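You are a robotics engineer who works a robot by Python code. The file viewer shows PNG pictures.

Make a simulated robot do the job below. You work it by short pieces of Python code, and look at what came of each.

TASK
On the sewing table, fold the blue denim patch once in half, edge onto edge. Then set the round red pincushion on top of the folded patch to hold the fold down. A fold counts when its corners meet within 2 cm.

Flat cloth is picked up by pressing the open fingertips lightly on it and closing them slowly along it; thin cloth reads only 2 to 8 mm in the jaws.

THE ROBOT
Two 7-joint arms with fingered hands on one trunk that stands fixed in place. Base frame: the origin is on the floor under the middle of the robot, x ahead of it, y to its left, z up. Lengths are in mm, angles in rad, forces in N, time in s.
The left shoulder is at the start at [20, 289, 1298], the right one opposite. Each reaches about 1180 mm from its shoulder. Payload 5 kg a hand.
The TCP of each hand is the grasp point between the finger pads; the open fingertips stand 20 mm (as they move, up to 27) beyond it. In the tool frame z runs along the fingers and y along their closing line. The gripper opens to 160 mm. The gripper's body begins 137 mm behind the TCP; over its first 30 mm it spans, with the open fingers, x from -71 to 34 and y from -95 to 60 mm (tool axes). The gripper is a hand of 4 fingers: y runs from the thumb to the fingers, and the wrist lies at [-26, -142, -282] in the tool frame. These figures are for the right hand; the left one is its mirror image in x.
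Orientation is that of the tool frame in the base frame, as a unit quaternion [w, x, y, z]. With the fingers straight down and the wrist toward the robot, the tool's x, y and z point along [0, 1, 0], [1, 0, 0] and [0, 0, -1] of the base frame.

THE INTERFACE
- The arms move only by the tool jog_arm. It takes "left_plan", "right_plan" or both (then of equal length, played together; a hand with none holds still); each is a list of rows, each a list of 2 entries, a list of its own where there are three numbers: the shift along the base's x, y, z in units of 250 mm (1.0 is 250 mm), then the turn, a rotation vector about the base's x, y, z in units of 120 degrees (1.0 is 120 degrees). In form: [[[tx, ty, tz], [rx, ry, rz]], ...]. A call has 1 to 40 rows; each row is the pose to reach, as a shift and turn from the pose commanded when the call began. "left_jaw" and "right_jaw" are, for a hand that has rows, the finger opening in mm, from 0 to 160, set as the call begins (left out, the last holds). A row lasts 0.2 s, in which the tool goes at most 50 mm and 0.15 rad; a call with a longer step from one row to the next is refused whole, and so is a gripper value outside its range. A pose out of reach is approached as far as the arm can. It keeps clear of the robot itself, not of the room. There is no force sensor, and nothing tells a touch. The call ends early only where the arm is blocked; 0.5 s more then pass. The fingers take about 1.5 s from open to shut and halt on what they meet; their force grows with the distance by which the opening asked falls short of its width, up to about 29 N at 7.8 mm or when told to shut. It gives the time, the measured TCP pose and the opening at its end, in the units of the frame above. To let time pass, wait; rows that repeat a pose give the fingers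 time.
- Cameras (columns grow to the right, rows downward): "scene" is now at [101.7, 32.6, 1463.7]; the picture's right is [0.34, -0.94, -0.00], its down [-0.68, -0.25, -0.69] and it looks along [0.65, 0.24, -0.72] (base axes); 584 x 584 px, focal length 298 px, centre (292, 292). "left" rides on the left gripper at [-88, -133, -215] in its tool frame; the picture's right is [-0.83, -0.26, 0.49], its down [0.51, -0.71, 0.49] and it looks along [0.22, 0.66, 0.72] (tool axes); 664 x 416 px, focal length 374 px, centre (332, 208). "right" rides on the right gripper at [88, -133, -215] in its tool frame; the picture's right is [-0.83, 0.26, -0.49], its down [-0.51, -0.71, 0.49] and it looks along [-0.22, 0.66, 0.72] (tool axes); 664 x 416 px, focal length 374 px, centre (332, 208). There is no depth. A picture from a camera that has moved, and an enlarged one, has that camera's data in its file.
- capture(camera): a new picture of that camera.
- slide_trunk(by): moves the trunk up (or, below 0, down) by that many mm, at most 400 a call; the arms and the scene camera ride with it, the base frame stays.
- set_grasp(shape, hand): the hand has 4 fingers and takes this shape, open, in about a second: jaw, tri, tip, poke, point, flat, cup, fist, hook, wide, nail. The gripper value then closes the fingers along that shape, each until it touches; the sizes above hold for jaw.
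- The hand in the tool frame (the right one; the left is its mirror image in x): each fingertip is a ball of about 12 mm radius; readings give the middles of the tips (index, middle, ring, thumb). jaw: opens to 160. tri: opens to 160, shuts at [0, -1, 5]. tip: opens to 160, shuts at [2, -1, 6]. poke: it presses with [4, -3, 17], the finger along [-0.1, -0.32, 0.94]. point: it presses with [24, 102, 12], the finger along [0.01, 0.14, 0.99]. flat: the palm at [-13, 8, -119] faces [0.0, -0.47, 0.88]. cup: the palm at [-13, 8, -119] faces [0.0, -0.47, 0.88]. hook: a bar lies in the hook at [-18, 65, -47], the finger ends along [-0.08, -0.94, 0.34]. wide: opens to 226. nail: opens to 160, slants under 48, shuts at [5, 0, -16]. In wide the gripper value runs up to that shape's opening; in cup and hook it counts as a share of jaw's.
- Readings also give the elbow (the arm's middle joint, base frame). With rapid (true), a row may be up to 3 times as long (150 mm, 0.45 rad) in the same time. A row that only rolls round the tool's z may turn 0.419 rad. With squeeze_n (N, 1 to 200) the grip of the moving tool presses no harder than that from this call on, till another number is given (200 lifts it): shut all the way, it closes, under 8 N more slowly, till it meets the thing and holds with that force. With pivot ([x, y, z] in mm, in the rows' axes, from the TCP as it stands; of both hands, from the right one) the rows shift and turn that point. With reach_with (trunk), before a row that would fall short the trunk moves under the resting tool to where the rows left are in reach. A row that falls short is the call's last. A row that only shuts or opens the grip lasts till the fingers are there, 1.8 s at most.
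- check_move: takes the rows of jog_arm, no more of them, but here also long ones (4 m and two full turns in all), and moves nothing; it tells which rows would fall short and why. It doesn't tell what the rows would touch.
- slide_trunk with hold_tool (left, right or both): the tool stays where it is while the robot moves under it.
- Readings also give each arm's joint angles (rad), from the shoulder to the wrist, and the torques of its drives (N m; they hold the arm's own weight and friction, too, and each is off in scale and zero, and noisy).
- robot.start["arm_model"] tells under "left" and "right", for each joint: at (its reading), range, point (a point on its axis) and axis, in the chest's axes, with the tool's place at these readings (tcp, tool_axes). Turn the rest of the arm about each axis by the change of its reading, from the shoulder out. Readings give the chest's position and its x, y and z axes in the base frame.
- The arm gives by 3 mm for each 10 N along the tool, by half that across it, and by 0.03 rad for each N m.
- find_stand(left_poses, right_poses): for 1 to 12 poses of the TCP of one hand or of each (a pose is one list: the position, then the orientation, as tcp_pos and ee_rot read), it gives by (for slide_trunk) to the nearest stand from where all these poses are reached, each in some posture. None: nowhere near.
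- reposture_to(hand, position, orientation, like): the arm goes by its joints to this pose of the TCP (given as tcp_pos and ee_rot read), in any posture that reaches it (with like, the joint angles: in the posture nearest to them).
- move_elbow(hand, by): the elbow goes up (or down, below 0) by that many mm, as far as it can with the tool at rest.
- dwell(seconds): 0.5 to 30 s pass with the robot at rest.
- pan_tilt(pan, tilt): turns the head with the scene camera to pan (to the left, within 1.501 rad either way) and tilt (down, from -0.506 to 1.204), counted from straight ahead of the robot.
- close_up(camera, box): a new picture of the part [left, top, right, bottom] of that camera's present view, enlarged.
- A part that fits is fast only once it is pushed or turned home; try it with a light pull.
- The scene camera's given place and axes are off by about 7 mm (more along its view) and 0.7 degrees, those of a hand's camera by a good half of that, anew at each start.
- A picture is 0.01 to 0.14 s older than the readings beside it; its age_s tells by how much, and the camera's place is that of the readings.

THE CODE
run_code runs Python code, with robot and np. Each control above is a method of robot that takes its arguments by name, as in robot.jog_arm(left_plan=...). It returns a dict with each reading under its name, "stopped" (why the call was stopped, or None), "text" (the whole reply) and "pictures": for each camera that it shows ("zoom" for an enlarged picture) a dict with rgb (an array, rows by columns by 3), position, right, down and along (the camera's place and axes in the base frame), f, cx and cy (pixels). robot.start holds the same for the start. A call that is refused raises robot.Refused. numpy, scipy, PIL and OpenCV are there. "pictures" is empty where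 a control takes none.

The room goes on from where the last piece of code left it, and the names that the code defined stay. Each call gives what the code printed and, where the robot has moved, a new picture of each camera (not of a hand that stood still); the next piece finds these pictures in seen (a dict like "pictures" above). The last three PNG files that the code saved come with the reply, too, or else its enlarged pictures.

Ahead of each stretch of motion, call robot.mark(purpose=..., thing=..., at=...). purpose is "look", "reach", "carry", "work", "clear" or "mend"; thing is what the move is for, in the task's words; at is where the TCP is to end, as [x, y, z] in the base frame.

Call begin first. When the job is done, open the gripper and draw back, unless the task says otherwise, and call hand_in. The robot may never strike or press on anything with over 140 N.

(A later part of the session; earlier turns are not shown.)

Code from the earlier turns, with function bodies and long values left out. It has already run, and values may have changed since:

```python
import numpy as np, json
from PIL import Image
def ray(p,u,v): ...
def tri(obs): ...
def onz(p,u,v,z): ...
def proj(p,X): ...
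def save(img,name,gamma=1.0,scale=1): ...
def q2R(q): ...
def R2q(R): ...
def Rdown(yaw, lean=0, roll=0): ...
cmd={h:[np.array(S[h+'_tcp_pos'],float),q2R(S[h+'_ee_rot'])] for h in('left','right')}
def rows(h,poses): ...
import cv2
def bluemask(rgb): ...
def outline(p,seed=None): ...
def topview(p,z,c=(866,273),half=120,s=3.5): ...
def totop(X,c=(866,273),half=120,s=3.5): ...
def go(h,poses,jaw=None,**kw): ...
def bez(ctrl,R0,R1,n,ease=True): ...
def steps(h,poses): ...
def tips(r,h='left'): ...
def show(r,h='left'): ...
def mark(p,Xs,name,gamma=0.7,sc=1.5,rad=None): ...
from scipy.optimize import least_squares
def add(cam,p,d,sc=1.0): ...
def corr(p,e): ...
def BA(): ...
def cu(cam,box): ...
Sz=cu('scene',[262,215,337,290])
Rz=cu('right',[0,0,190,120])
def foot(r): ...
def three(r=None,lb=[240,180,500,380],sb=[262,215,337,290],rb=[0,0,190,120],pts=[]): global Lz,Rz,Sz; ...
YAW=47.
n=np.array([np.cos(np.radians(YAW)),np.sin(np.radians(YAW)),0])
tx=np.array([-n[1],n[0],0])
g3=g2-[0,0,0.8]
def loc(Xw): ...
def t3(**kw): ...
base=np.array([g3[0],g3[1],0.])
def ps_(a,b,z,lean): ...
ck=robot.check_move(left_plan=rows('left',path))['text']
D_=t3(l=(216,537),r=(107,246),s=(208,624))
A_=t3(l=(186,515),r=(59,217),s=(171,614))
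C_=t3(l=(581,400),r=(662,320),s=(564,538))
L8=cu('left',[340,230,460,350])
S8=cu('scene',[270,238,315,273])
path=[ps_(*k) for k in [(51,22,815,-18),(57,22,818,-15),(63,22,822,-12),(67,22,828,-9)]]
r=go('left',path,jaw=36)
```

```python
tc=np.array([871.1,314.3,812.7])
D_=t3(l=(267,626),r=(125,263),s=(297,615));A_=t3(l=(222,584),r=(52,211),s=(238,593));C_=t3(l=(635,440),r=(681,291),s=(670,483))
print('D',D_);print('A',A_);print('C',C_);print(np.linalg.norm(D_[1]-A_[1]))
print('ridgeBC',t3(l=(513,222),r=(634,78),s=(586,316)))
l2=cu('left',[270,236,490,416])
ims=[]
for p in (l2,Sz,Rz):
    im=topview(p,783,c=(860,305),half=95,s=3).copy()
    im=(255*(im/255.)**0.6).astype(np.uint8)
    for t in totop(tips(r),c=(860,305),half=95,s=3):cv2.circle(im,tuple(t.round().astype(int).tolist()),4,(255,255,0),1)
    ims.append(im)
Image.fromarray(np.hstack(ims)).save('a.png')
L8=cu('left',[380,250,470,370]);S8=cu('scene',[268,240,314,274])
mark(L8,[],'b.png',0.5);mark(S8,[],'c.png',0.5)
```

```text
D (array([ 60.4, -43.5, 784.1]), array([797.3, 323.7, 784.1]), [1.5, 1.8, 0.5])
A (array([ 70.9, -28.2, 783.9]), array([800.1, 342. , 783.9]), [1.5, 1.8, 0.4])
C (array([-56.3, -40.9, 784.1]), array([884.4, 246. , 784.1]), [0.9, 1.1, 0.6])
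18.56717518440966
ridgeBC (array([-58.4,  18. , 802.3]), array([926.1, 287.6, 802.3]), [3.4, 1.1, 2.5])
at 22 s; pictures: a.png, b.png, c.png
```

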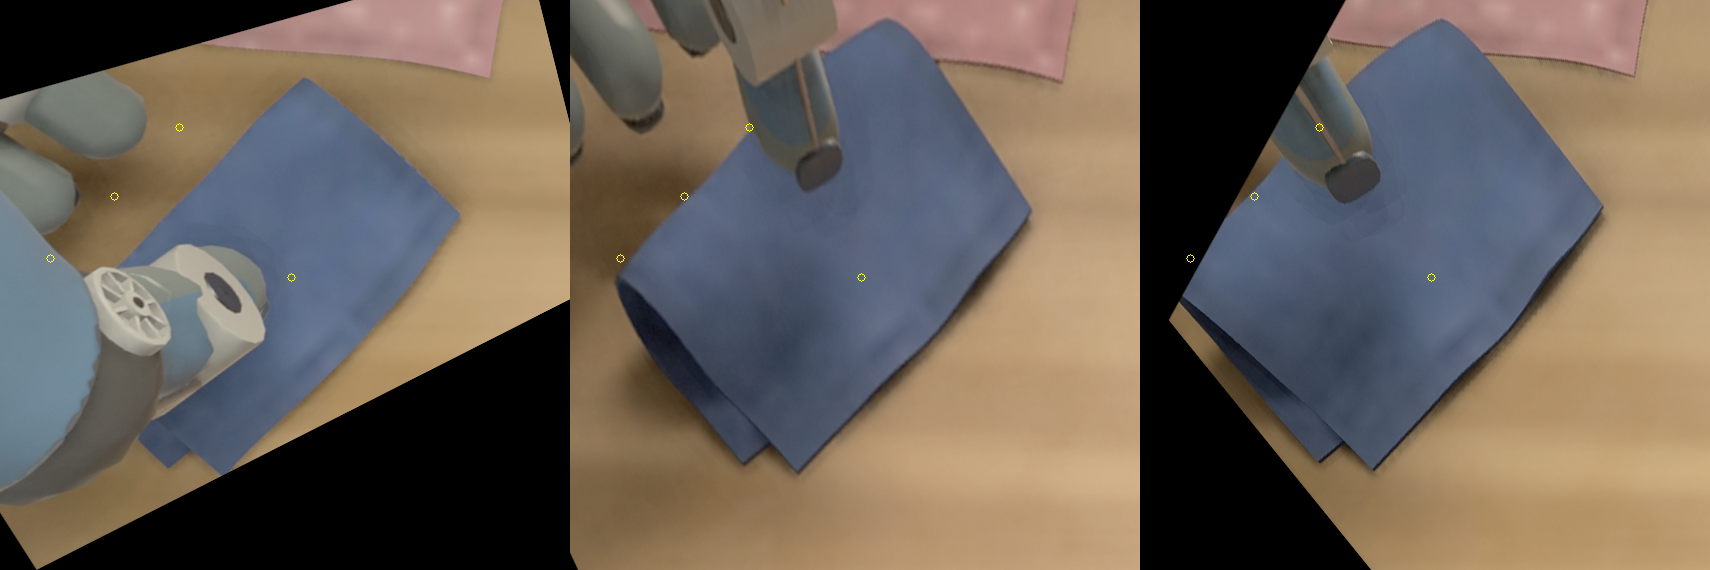

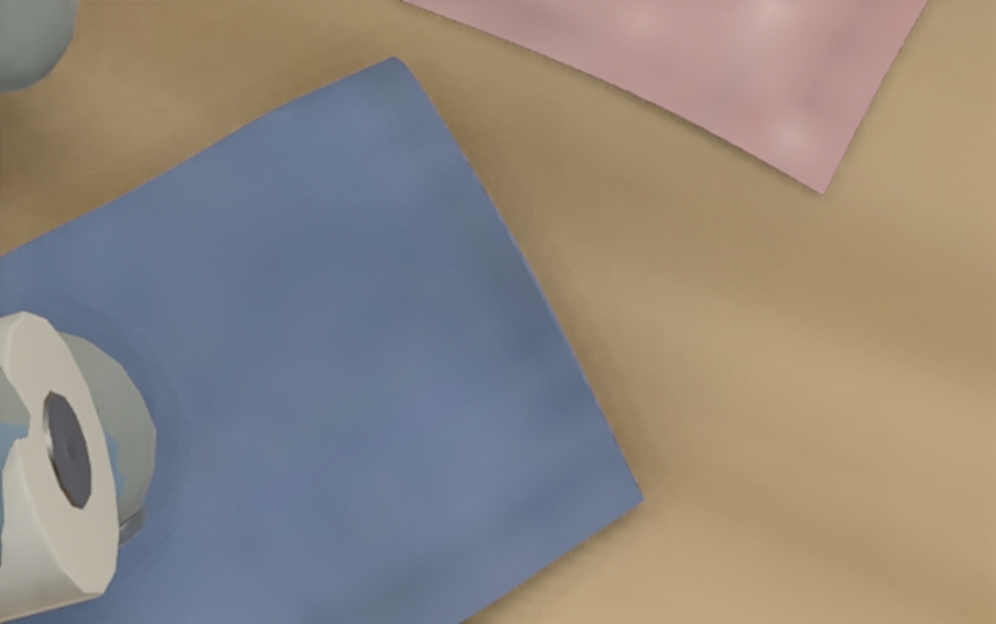

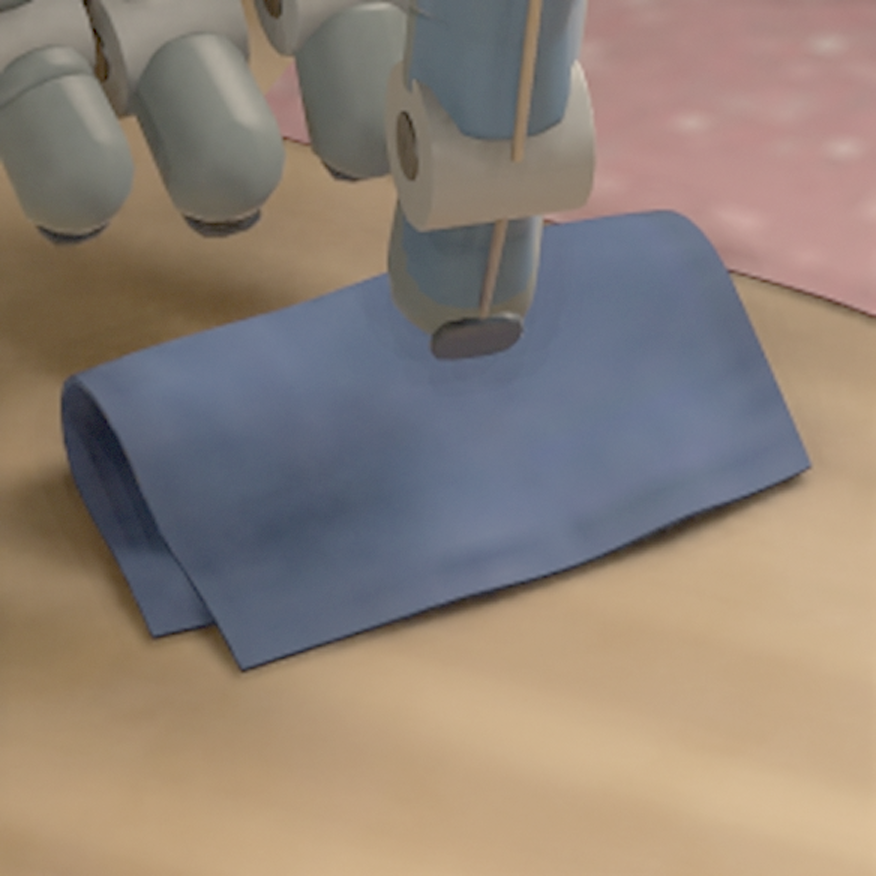

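```python
o=np.array([871.1,314.3,0]);Rt=Rdown(YAW,6)
def W(a,b,z):return o+a*n+b*tx+[0,0,z]
th=np.array([0,-61,4.5])
tgt=W(-37,18,802)-Rt.apply(th);print(tgt)
path=bez([cmd['left'][0],tgt+[0,0,14],tgt],cmd['left'][1],Rt,5);print(steps('left',path))
robot.mark(purpose='mend',thing='blue denim patch (slide the top edge onto the lower one)',at=[float(v) for v in tgt-[0,0,7]])
r=go('left',path,jaw=96);show(r);print(tips(r),[loc(t) for t in tips(r)])
three(lb=[220,176,580,416],sb=[257,220,327,290],pts=foot(r))
```

```text
[873.8 343.5 812.9]
(np.float64(6.28276222479903), 0.064926248174189)
t 24.2 tcp [871.3, 341.9, 816.0] cmd [873.8 343.5 812.9] w 95.4 tips [[-10.3, 60.8, 7.5], [19.7, 59.4, 5.6], [47.7, 61.0, 1.2], [0.1, -60.7, 6.0]] tq [51.62, -0.8, -7.13, -16.28, -1.31, -1.5, 0.29]
[[920.8 379.4 814.9]
 [897.8 398.8 816.7]
 [878.2 418.9 821.2]
 [830.3 298.5 803.7]] [array([  8.1,  81.5, 814.9]), array([ 38.1,  80.1, 816.7]), array([ 66.1,  81.3, 821.2]), array([ 19.1, -39.4, 803.7])]
at 24 s; pictures: scene, left, a.png, b.png, c.png
```

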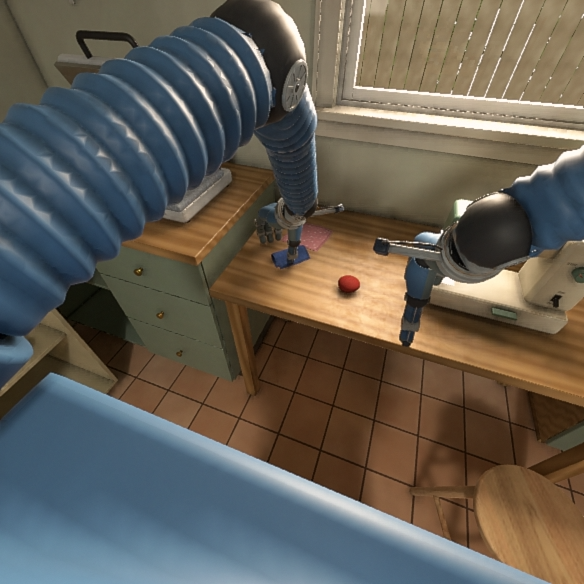

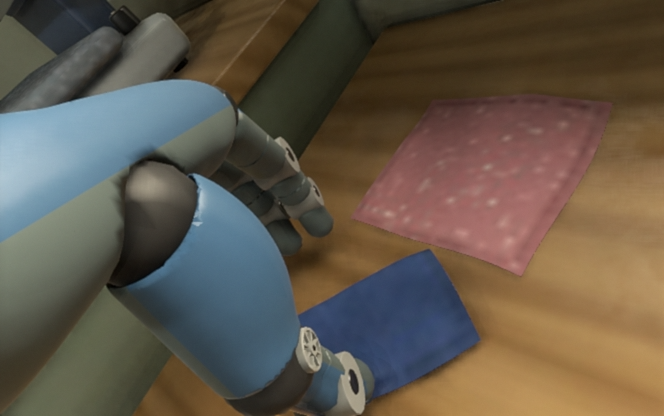

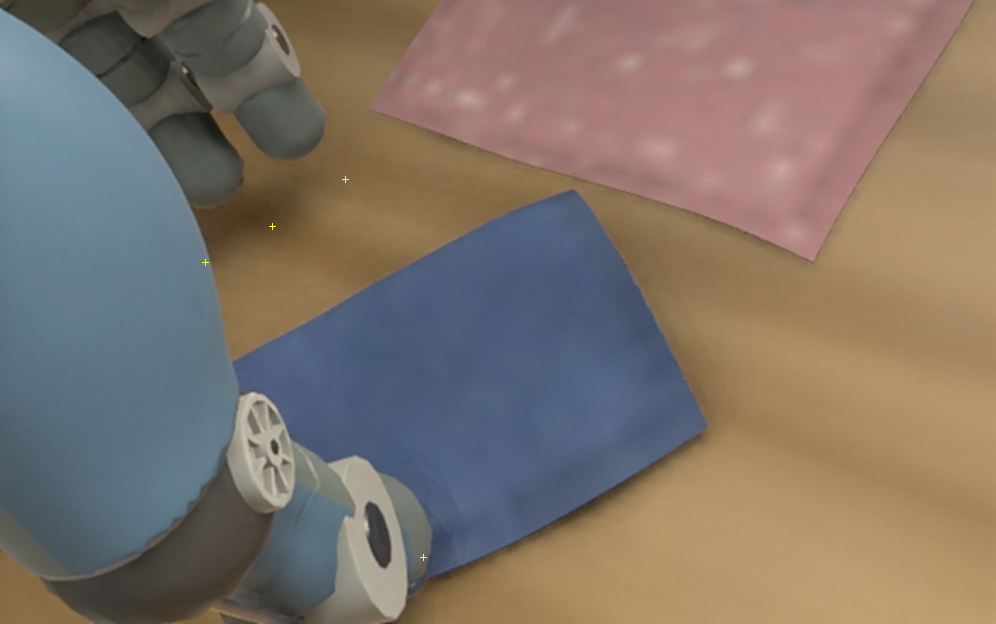

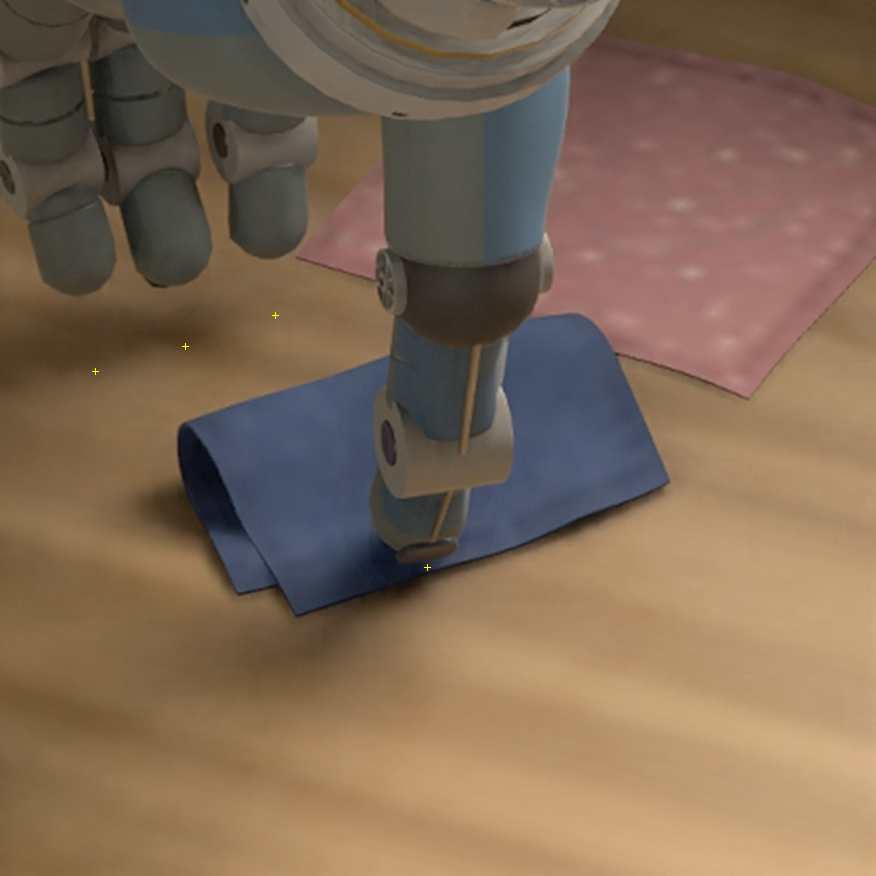

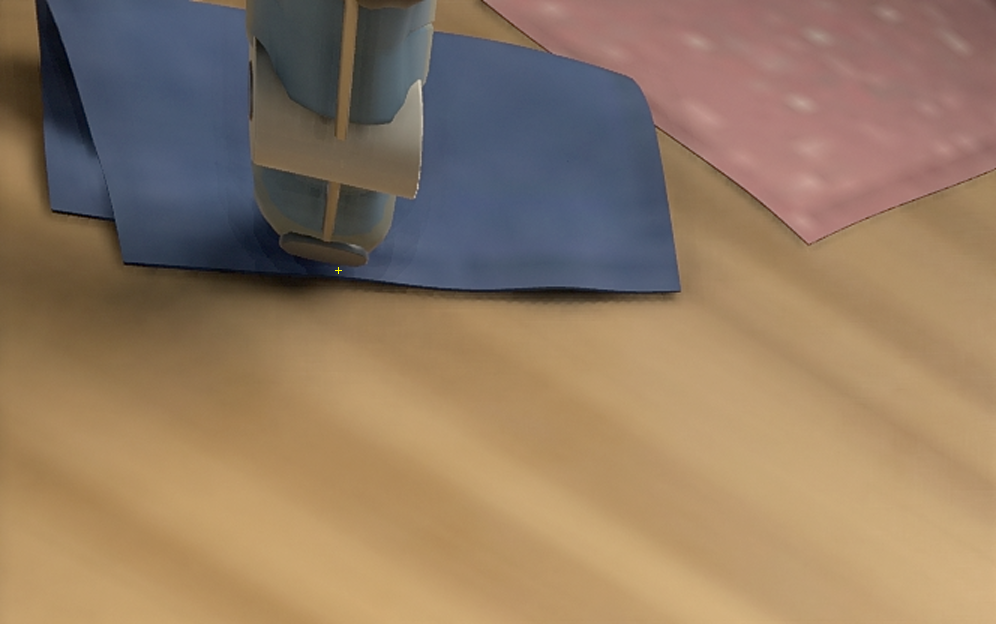

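```python
p0=tgt+[0,0,-6]+1*n
r=go('left',[(p0+[0,0,2],Rt),(p0,Rt)]);show(r);print(loc(tips(r)[3]))
if tips(r)[3][2]>797.6:
    p0=p0-[0,0,1.5];r=go('left',[(p0,Rt)]);show(r);print(loc(tips(r)[3]))
d=9*n+4*tx
r=go('left',[(p0+d*k/3+[0,0,0.3*k],Rt) for k in (1,2,3)]);show(r);print(loc(tips(r)[3]))
three(lb=[220,176,580,416],sb=[257,220,327,290],pts=[])
```

```text
t 24.9 tcp [872.5, 342.2, 808.1] cmd [874.4 344.3 806.9] w 95.5 tips [[-10.3, 60.8, 7.5], [19.7, 59.4, 5.6], [47.7, 61.0, 1.2], [1.1, -62.2, 5.6]] tq [53.3, -0.64, -6.73, -15.61, -1.57, -1.33, 0.32]
[ 19.4 -39.9 796.2]
t 26.1 tcp [876.4, 353.1, 809.5] cmd [877.6 353.6 807.8] w 96.1 tips [[-10.3, 60.8, 7.5], [19.7, 59.4, 5.6], [47.7, 61.0, 1.2], [0.0, -62.7, 5.6]] tq [52.4, -1.34, -6.23, -16.95, -1.46, -1.2, 0.3]
[ 22.8 -29.8 797.6]
at 26 s; pictures: scene, left, a.png, b.png, c.png
```

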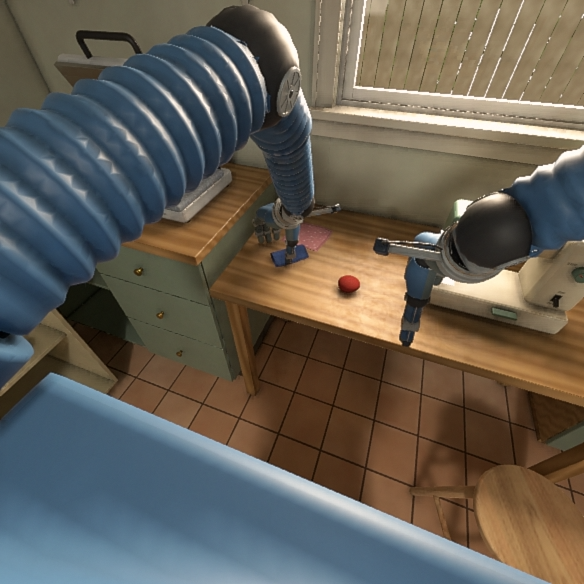

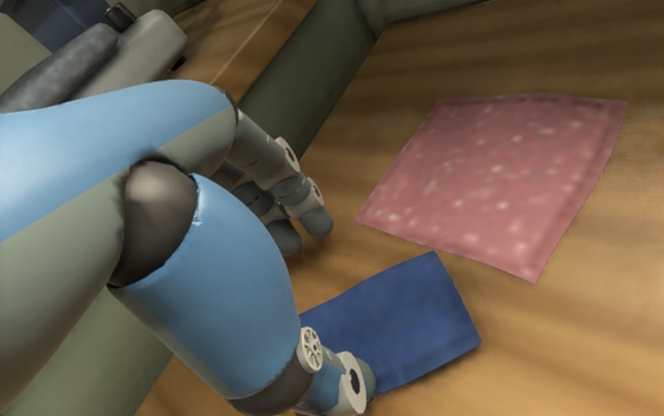

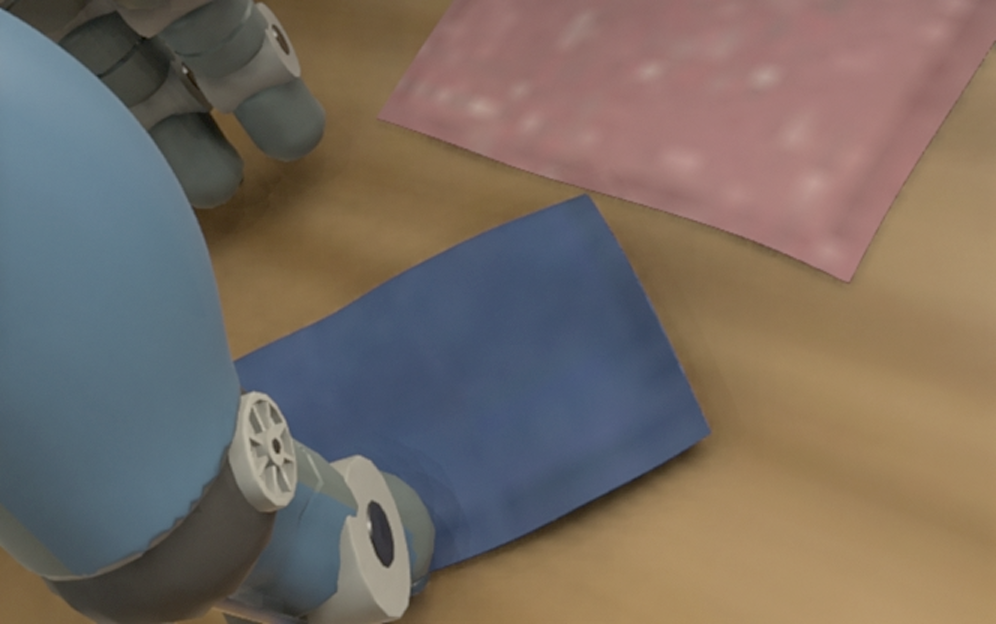

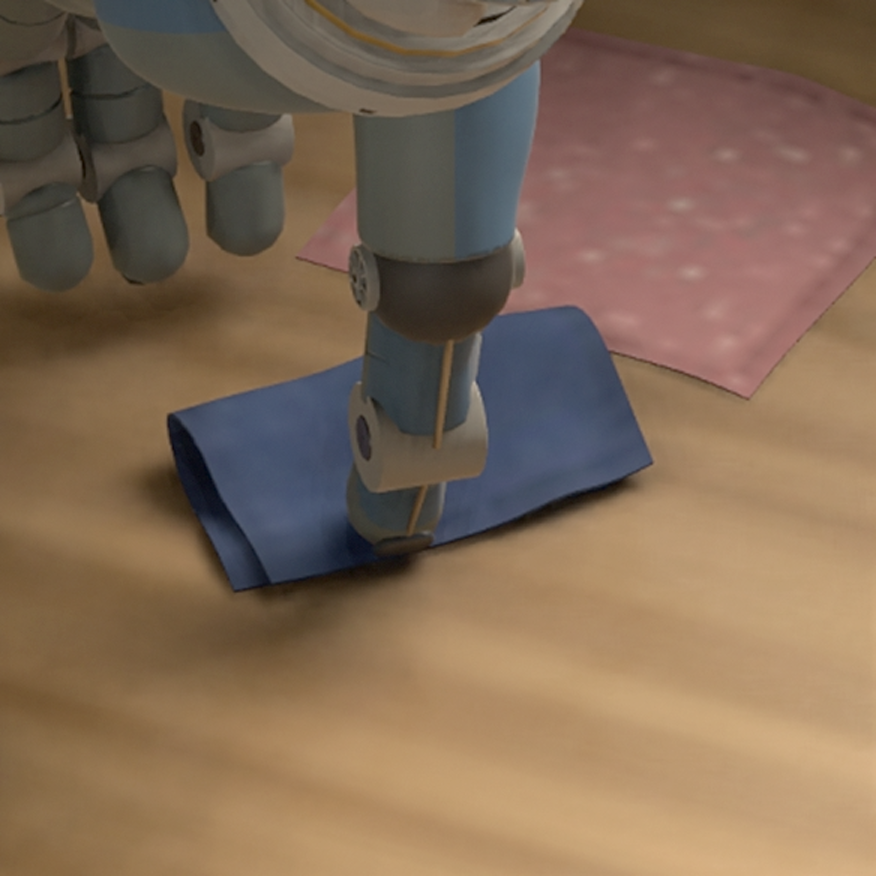

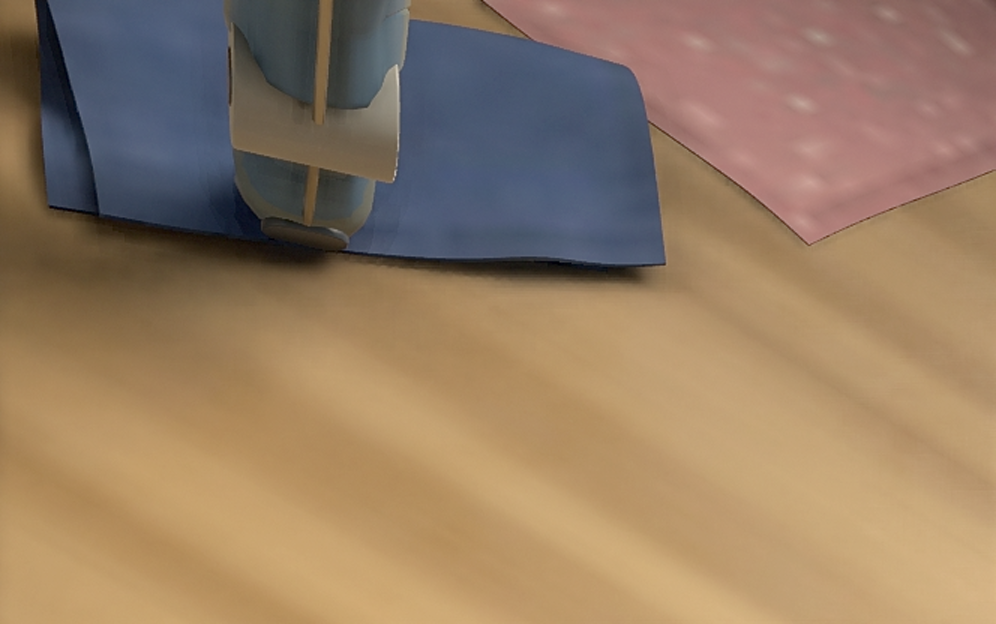

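```python
D_=t3(r=(99,214),s=(270,584));A_=t3(r=(49,207),s=(234,590));C_=t3(l=(710,433),r=(665,264),s=(653,463))
print('D',loc(onz(Rz,99/1.5,214/1.5,787)),'A',loc(onz(Rz,49/1.5,207/1.5,784)),'C',C_,D_,A_)
R8=cu('right',[95,35,140,63]);R9=cu('right',[0,25,45,53]);L8=cu('left',[420,310,500,380])
mark(R8,[],'a.png',0.4);mark(R9,[],'b.png',0.4);mark(L8,[],'c.png',0.45)
```

```text
D [ 62.9 -33.5 787. ] A [ 71.3 -29.2 784. ] C (array([-54.1, -34.9, 786.8]), array([886.8, 251.9, 786.8]), [0.3, 0.4, 0.2]) (array([ 62.6, -30.9, 785.3]), array([804.2, 334.4, 785.3]), [0.4, 0.4]) (array([ 71. , -25.5, 781.8]), array([801.8, 344. , 781.8]), [0.8, 0.8])
at 26 s; pictures: a.png, b.png, c.png
```

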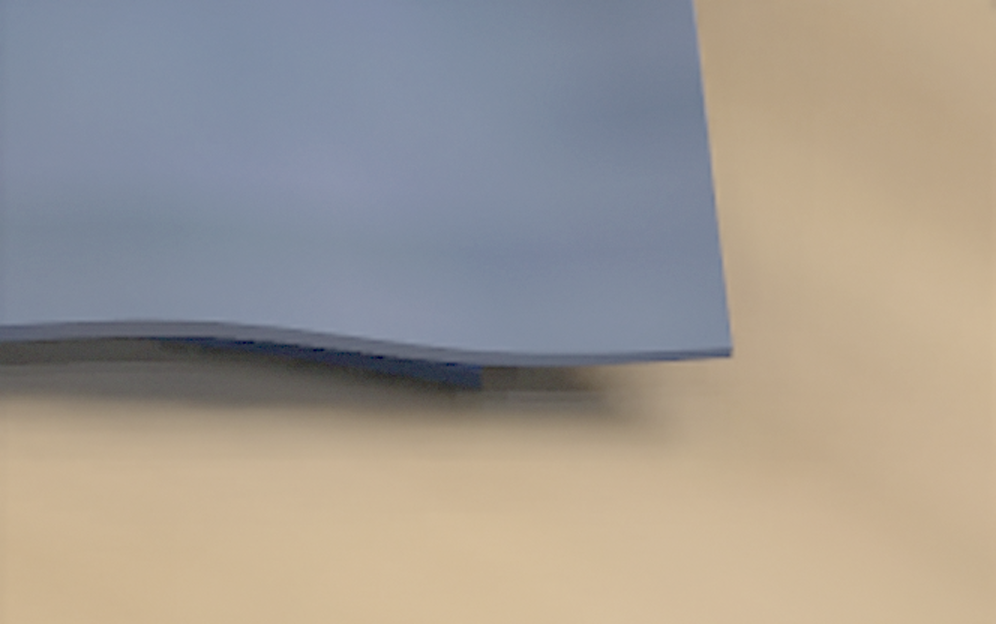

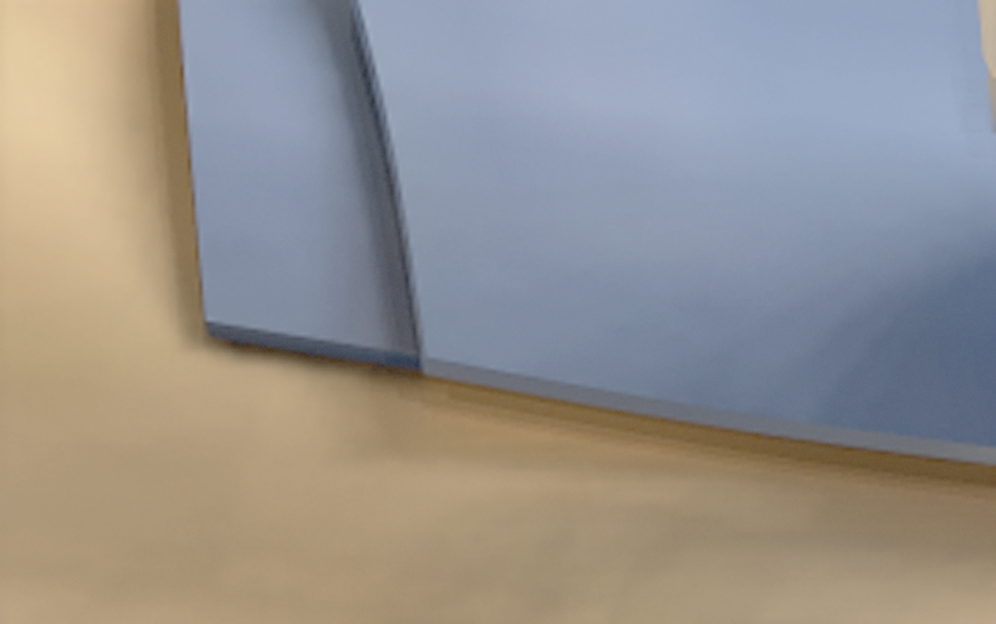

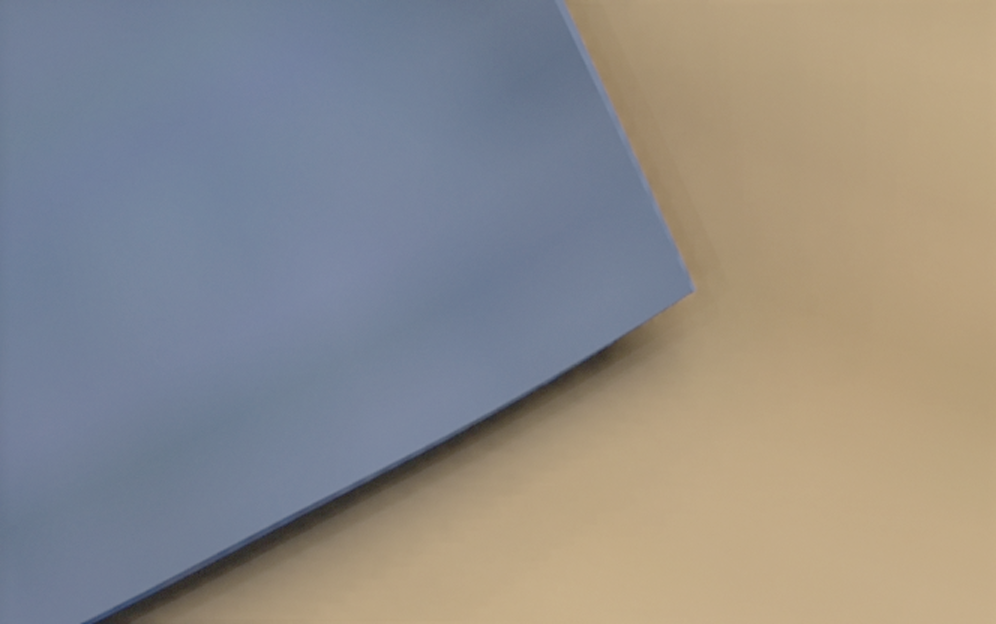

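```python
print('B',loc(onz(R8,482/1.5,388/1.5,781.5)),'C',loc(onz(R8,731/1.5,353/1.5,786.5)))
def redout(p):
    a=cv2.GaussianBlur(p['rgb'].astype(np.float32),(0,0),1.0)
    m=((a[...,0]>2.15*a[...,1]+2)&(a[...,1]<1.55*a[...,2]+6)).astype(np.uint8)
    nn,lab,st,_=cv2.connectedComponentsWithStats(m);k=1+np.argmax(st[1:,4])
    c=max(cv2.findContours((lab==k).astype(np.uint8),cv2.RETR_EXTERNAL,cv2.CHAIN_APPROX_NONE)[0],key=len)[:,0,:]
    return c[::max(1,len(c)//80)].astype(float)+0.5
def fitell(pics,zb=None):
    rs=[]
    for p in pics:
        for a,b in redout(p):rs.append(ray(p,a,b))
    O=np.array([q[0] for q in rs]);Dd=np.array([q[1] for q in rs])
    def f(x):
        sc=np.array([1,1,x[3]/x[4]]);oo=(O-x[:3])*sc;dd=Dd*sc;dd/=np.linalg.norm(dd,axis=1)[:,None]
        res=np.linalg.norm(np.cross(oo,dd),axis=1)-x[3]
        return np.append(res,(x[2]-x[4]-zb)*3) if zb else res
    s=least_squares(f,[783,90,803,33,22],loss='soft_l1');return s.x,np.sqrt(np.mean(s.fun**2))
PR=cu('right',[150,110,255,195]);PS=cu('scene',[328,263,370,305])
for zb in (780,784):print(fitell([PR,PS],zb),fitell([PR],zb),fitell([PS],zb))
for p,nm in((PR,'a.png'),(PS,'b.png')):
    im=p['rgb'].copy()
    for a,b in redout(p):cv2.circle(im,(int(a),int(b)),1,(0,255,0),-1)
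    save(im,nm,0.6)
for yw in (10,0,-10,-20,-30):
    print(yw,robot.check_move(left_plan=rows('left',[(np.array([870,340,860]),Rdown(40)),(np.array([782,88,880]),Rdown(yw)),(np.array([782,88,808]),Rdown(yw))]))['text'].split('\n')[0])
```

```text
B [-40.6 -33.8 781.5] C [-53.9 -34.7 786.5]
(array([790.5,  91.1, 798.8,  34.7,  18.7]), np.float64(0.6433684388993139)) (array([791.1,  91.6, 798.3,  34.7,  18.3]), np.float64(0.618931757180692)) (array([790.7,  90.8, 798.6,  34.8,  18.6]), np.float64(0.5316518938185485))
(array([787.8,  90.7, 801.8,  34.6,  18. ]), np.float64(0.6896965666136462)) (array([787.9,  90.9, 802.1,  34.4,  18.1]), np.float64(0.6127972000316172)) (array([786.7,  90.4, 802.5,  34.6,  18.5]), np.float64(0.5285040941544811))
10 every row is in reach
0 every row is in reach
-10 every row is in reach
-20 every row is in reach
-30 every row is in reach
at 26 s; pictures: scene, a.png, b.png
```

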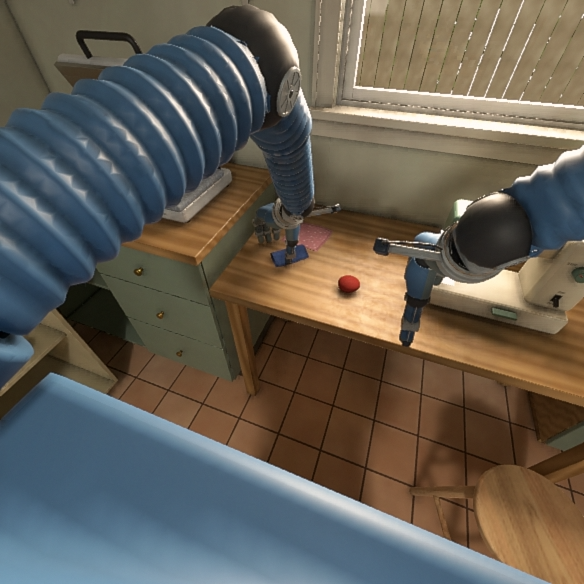

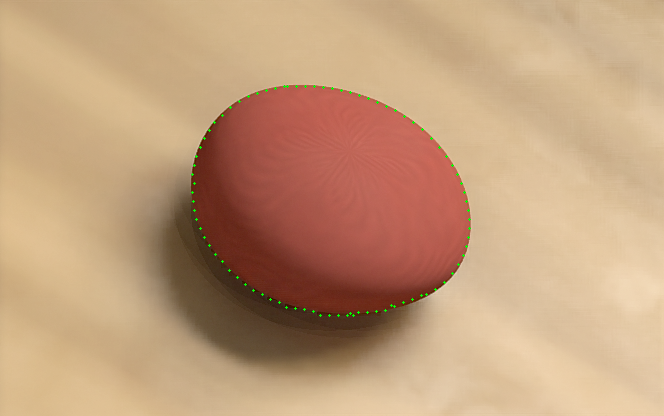

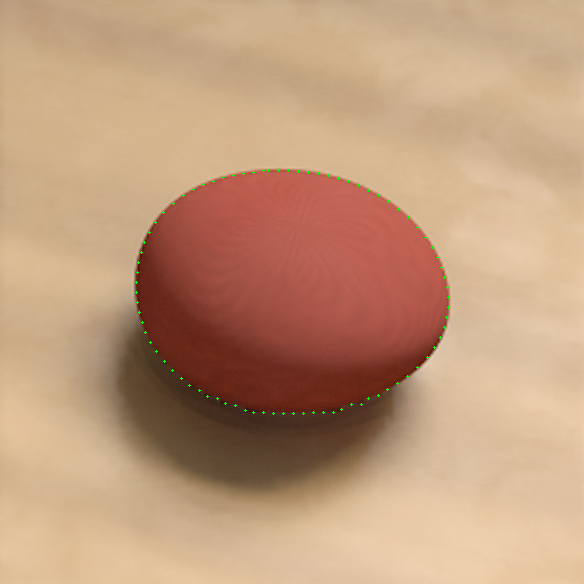

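```python
p1=cmd['left'][0].copy();d=3.5*n+6*tx
r=go('left',[(p1+d*k/2,Rt) for k in (1,2)]);show(r);print(loc(tips(r)[3]))
R8=cu('right',[95,35,140,63]);R9=cu('right',[0,25,45,53]);Sz=cu('scene',[257,220,327,290])
mark(R8,[],'a.png',0.4);mark(R9,[],'b.png',0.4);mark(Sz,[],'c.png',0.6)
```

```text
t 27.2 tcp [874.4, 359.0, 808.7] cmd [875.6 360.2 807.8] w 96.1 tips [[-10.3, 60.8, 7.5], [19.7, 59.4, 5.6], [47.7, 61.0, 1.2], [0.0, -62.7, 5.6]] tq [52.66, -1.82, -6.97, -15.66, -1.41, -1.4, 0.27]
[ 28.2 -26.8 796.6]
at 27 s; pictures: scene, left, a.png, b.png, c.png
```

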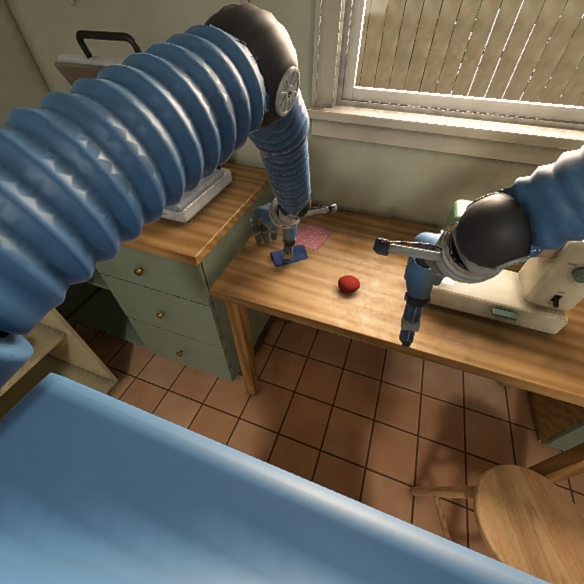

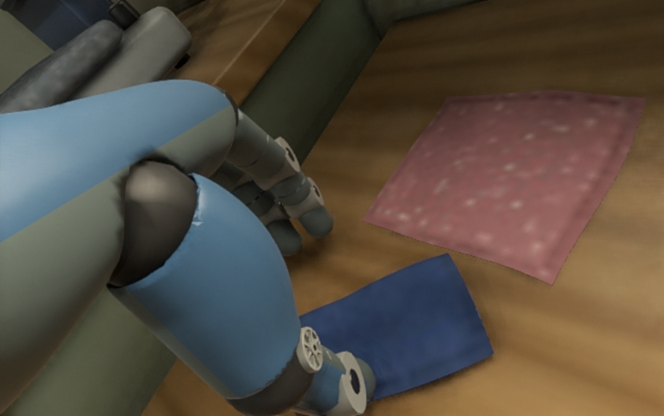

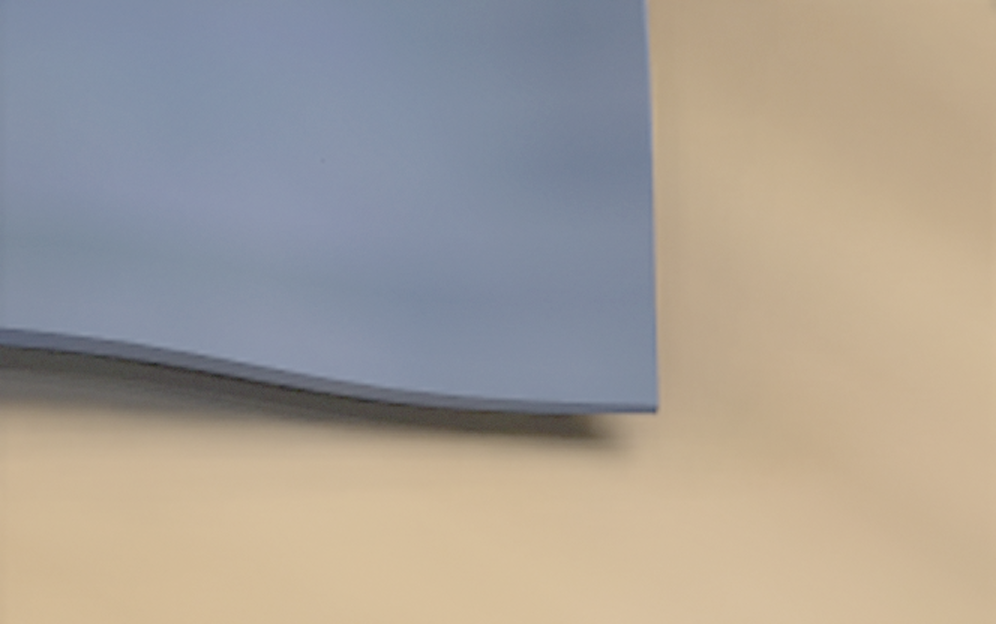

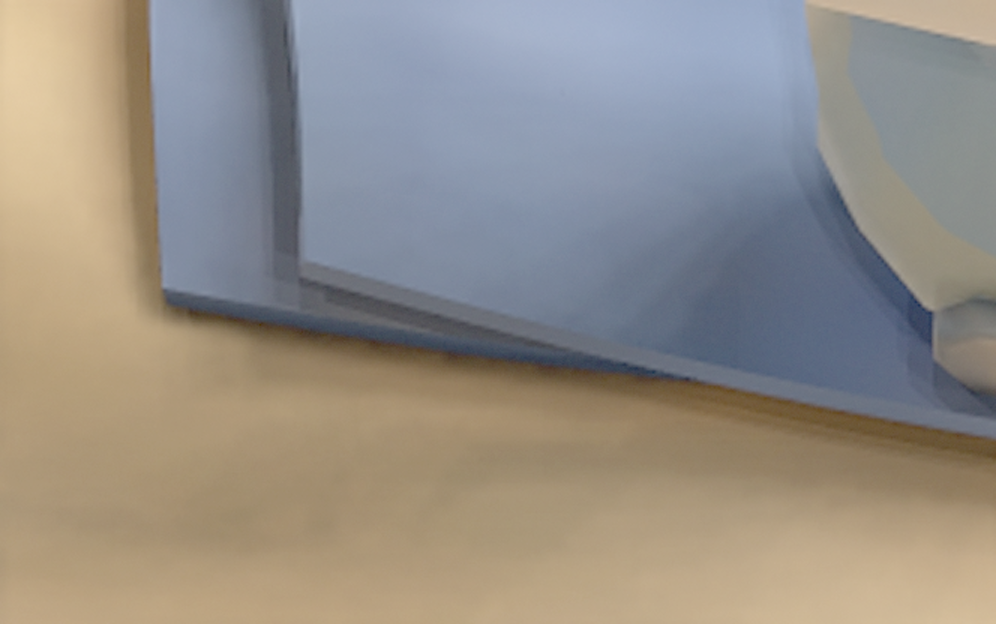

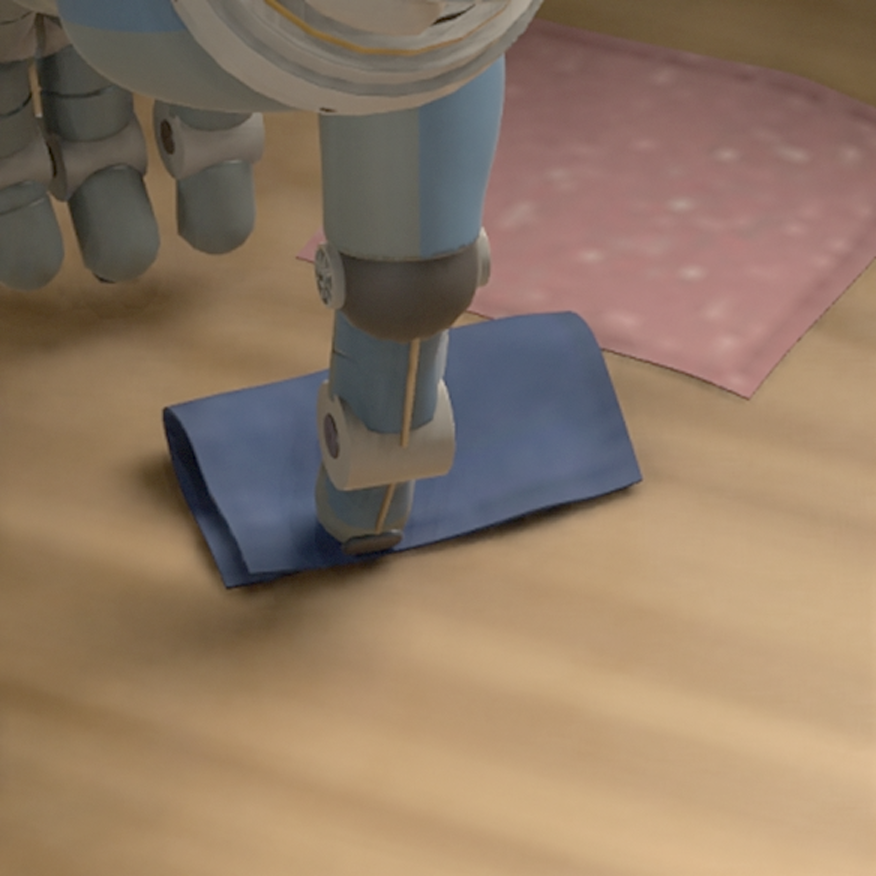

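```python
print('A',loc(onz(R9,164/1.5,297/1.5,784)),'D',loc(onz(R9,301/1.5,270/1.5,787)),'C',loc(onz(R8,657/1.5,408/1.5,786)))
YP=-12;Rpc=Rdown(YP);xp=Rpc.apply([1,0,0])
pc=np.array([788.,91,802]);hv=pc-4*xp;hv[2]=858
s=cmd['left'][0]
lift=[(s+[0,0,8],Rt),(s+[0,-1,22],Rt)]
path=lift+bez([lift[-1][0],s+[-5,-15,85],[800,125,905],hv],Rt,Rpc,11,ease=False)
print(steps('left',path),[p[0] for p in path]);ck=robot.check_move(left_plan=rows('left',path))['text'];print(ck)
if ck.startswith('every row'):
    robot.mark(purpose='reach',thing='round red pincushion',at=[float(hv[0]),float(hv[1]),806])
    r=go('left',path);show(r);print(tips(r))
    PL=cu('left',[260,216,520,416]);Sz=cu('scene',[257,220,327,290]);Rz=cu('right',[0,0,190,120])
    mark(PL,[pc],'a.png',0.6);mark(Sz,[],'b.png');mark(Rz,[],'c.png')
```

```text
A [ 72.8 -26.8 784. ] D [ 66.9 -27.3 787. ] C [-48.6 -39.2 786. ]
(np.float64(35.31239944558948), 0.09405259227559368) [array([875.6, 360.2, 815.8]), array([875.6, 359.2, 829.8]), array([872.7, 350.6, 845.7]), array([867.2, 333.5, 859. ]), array([859.4, 309.6, 869.8]), array([850.1, 280.8, 877.9]), array([839.7, 248.8, 883.4]), array([828.9, 215.3, 886.2]), array([818.2, 182.1, 886.2]), array([808.1, 150.9, 883.4]), array([799.2, 123.5, 877.8]), array([792. , 101.7, 869.4]), array([787.2,  87.1, 858. ])]
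every row is in reach
left fingertips at the last pose, as now bent (base frame): [[842.0, 63.0, 852.0], [848.0, 93.0, 853.0], [855.0, 120.0, 858.0], [725.0, 99.0, 854.0]]
t 31.4 tcp [784.5, 87.3, 856.1] cmd [787.2  87.1 858. ] w 96.2 tips [[-10.3, 60.8, 7.5], [19.7, 59.4, 5.6], [47.7, 61.0, 1.2], [0.0, -62.7, 5.6]] tq [47.15, 6.03, -3.53, -14.62, 0.65, 2.71, 0.1]
[[842.   65.  848.8]
 [846.7  94.7 850.8]
 [853.9 121.8 855.2]
 [723.1  99.9 850.2]]
at 31 s; pictures: scene, left, a.png, b.png, c.png
```

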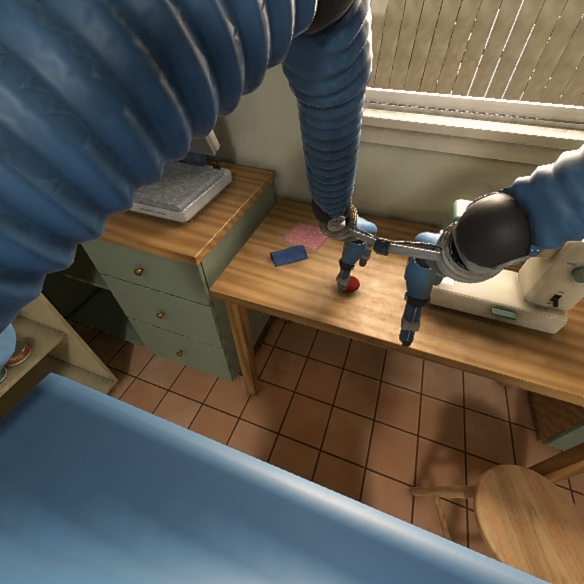

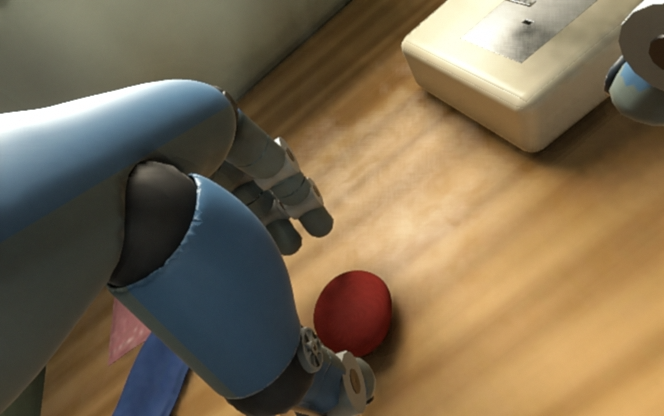

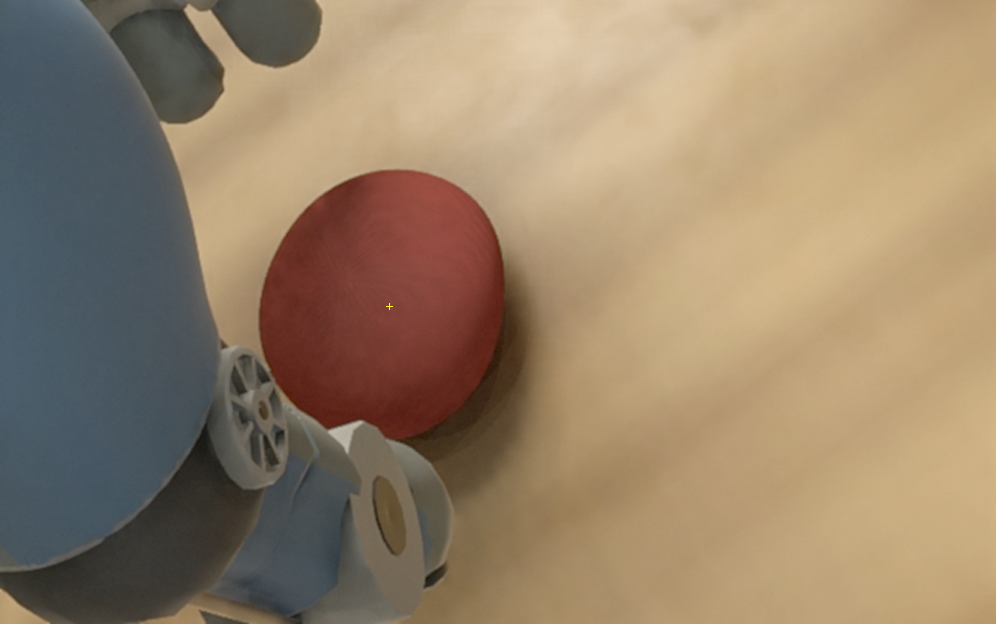

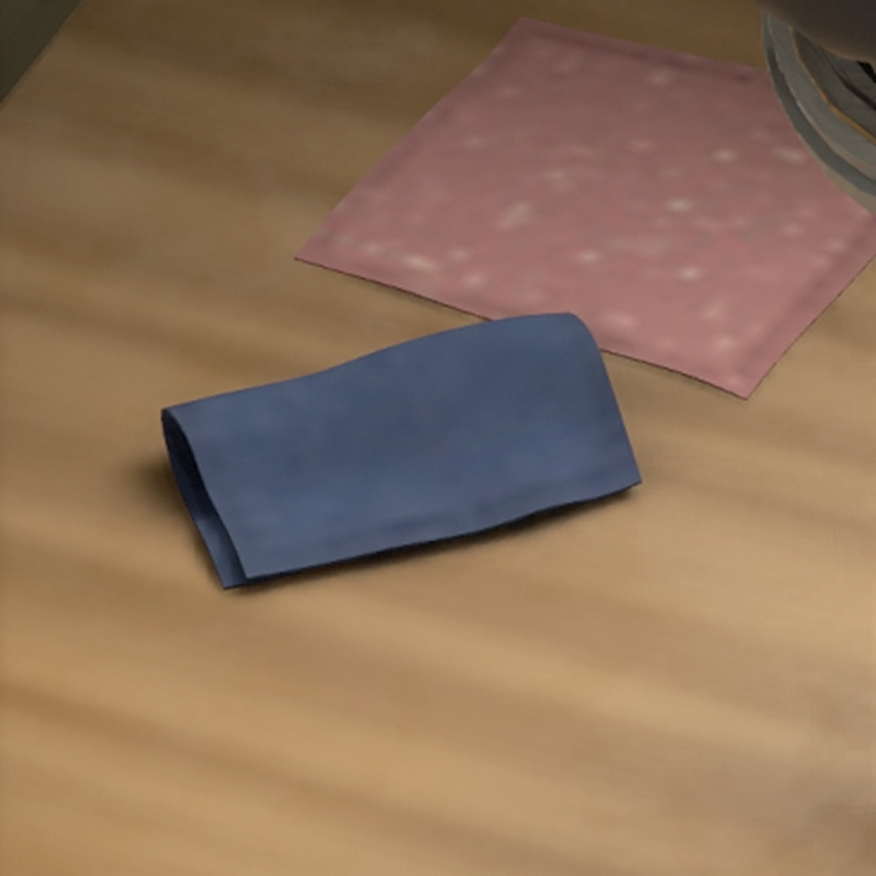

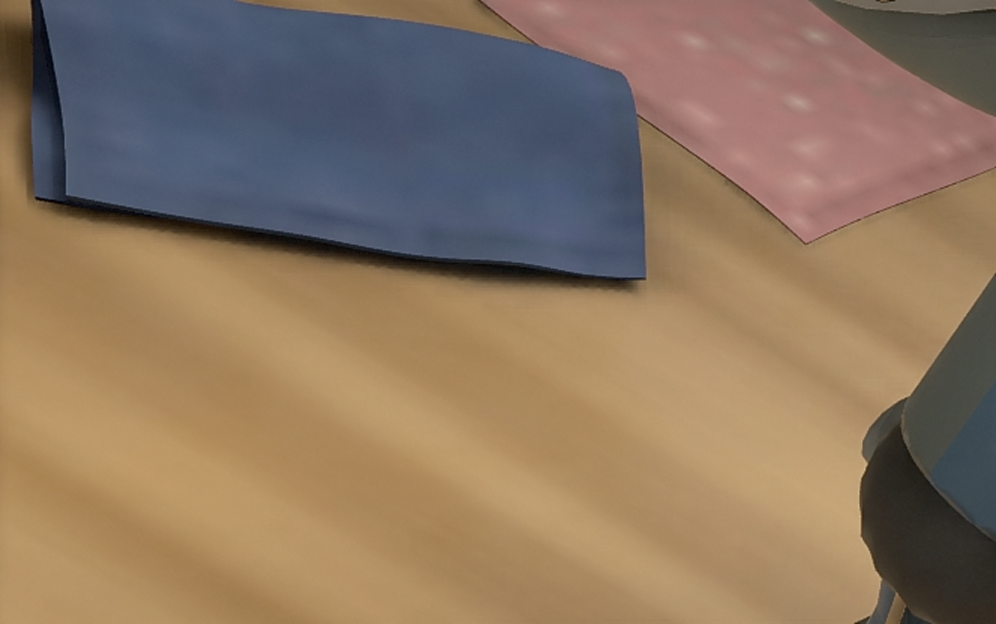

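```python
_ro=redout
def redout2(p):
    if p is PL:
        a=cv2.GaussianBlur(p['rgb'].astype(np.float32),(0,0),1.0)
        m=((a[...,0]>1.9*a[...,1])&(a[...,1]<1.4*a[...,2]+6)).astype(np.uint8)
        nn,lab,st,_=cv2.connectedComponentsWithStats(m);k=1+np.argmax(st[1:,4])
        c=max(cv2.findContours((lab==k).astype(np.uint8),cv2.RETR_EXTERNAL,cv2.CHAIN_APPROX_NONE)[0],key=len)[:,0,:].astype(float)+.5
        c=c[~((c[:,1]>235)&(c[:,0]<265))];return c[::5]
    return _ro(p)
redout=redout2
x,e=fitell([PR,PS,PL]);print(x,e);print(fitell([PR,PL]),fitell([PS,PL]),fitell([PL],782))
im=PL['rgb'].copy()
for a,b in redout(PL):cv2.circle(im,(int(a),int(b)),1,(0,255,0),-1)
save(im,'a.png',0.6)
```

```text
[792.4  91.8 797.   35.   18.8] 1.0144798387445046
(array([793.5,  92.5, 795.7,  35.3,  18.8]), np.float64(1.0287545756428038)) (array([792.5,  91.8, 797.2,  35.1,  19. ]), np.float64(1.1320323524752782)) (array([790.6,  92.2, 800.7,  35.1,  18.7]), np.float64(0.9926478216871502))
at 31 s; pictures: a.png
```

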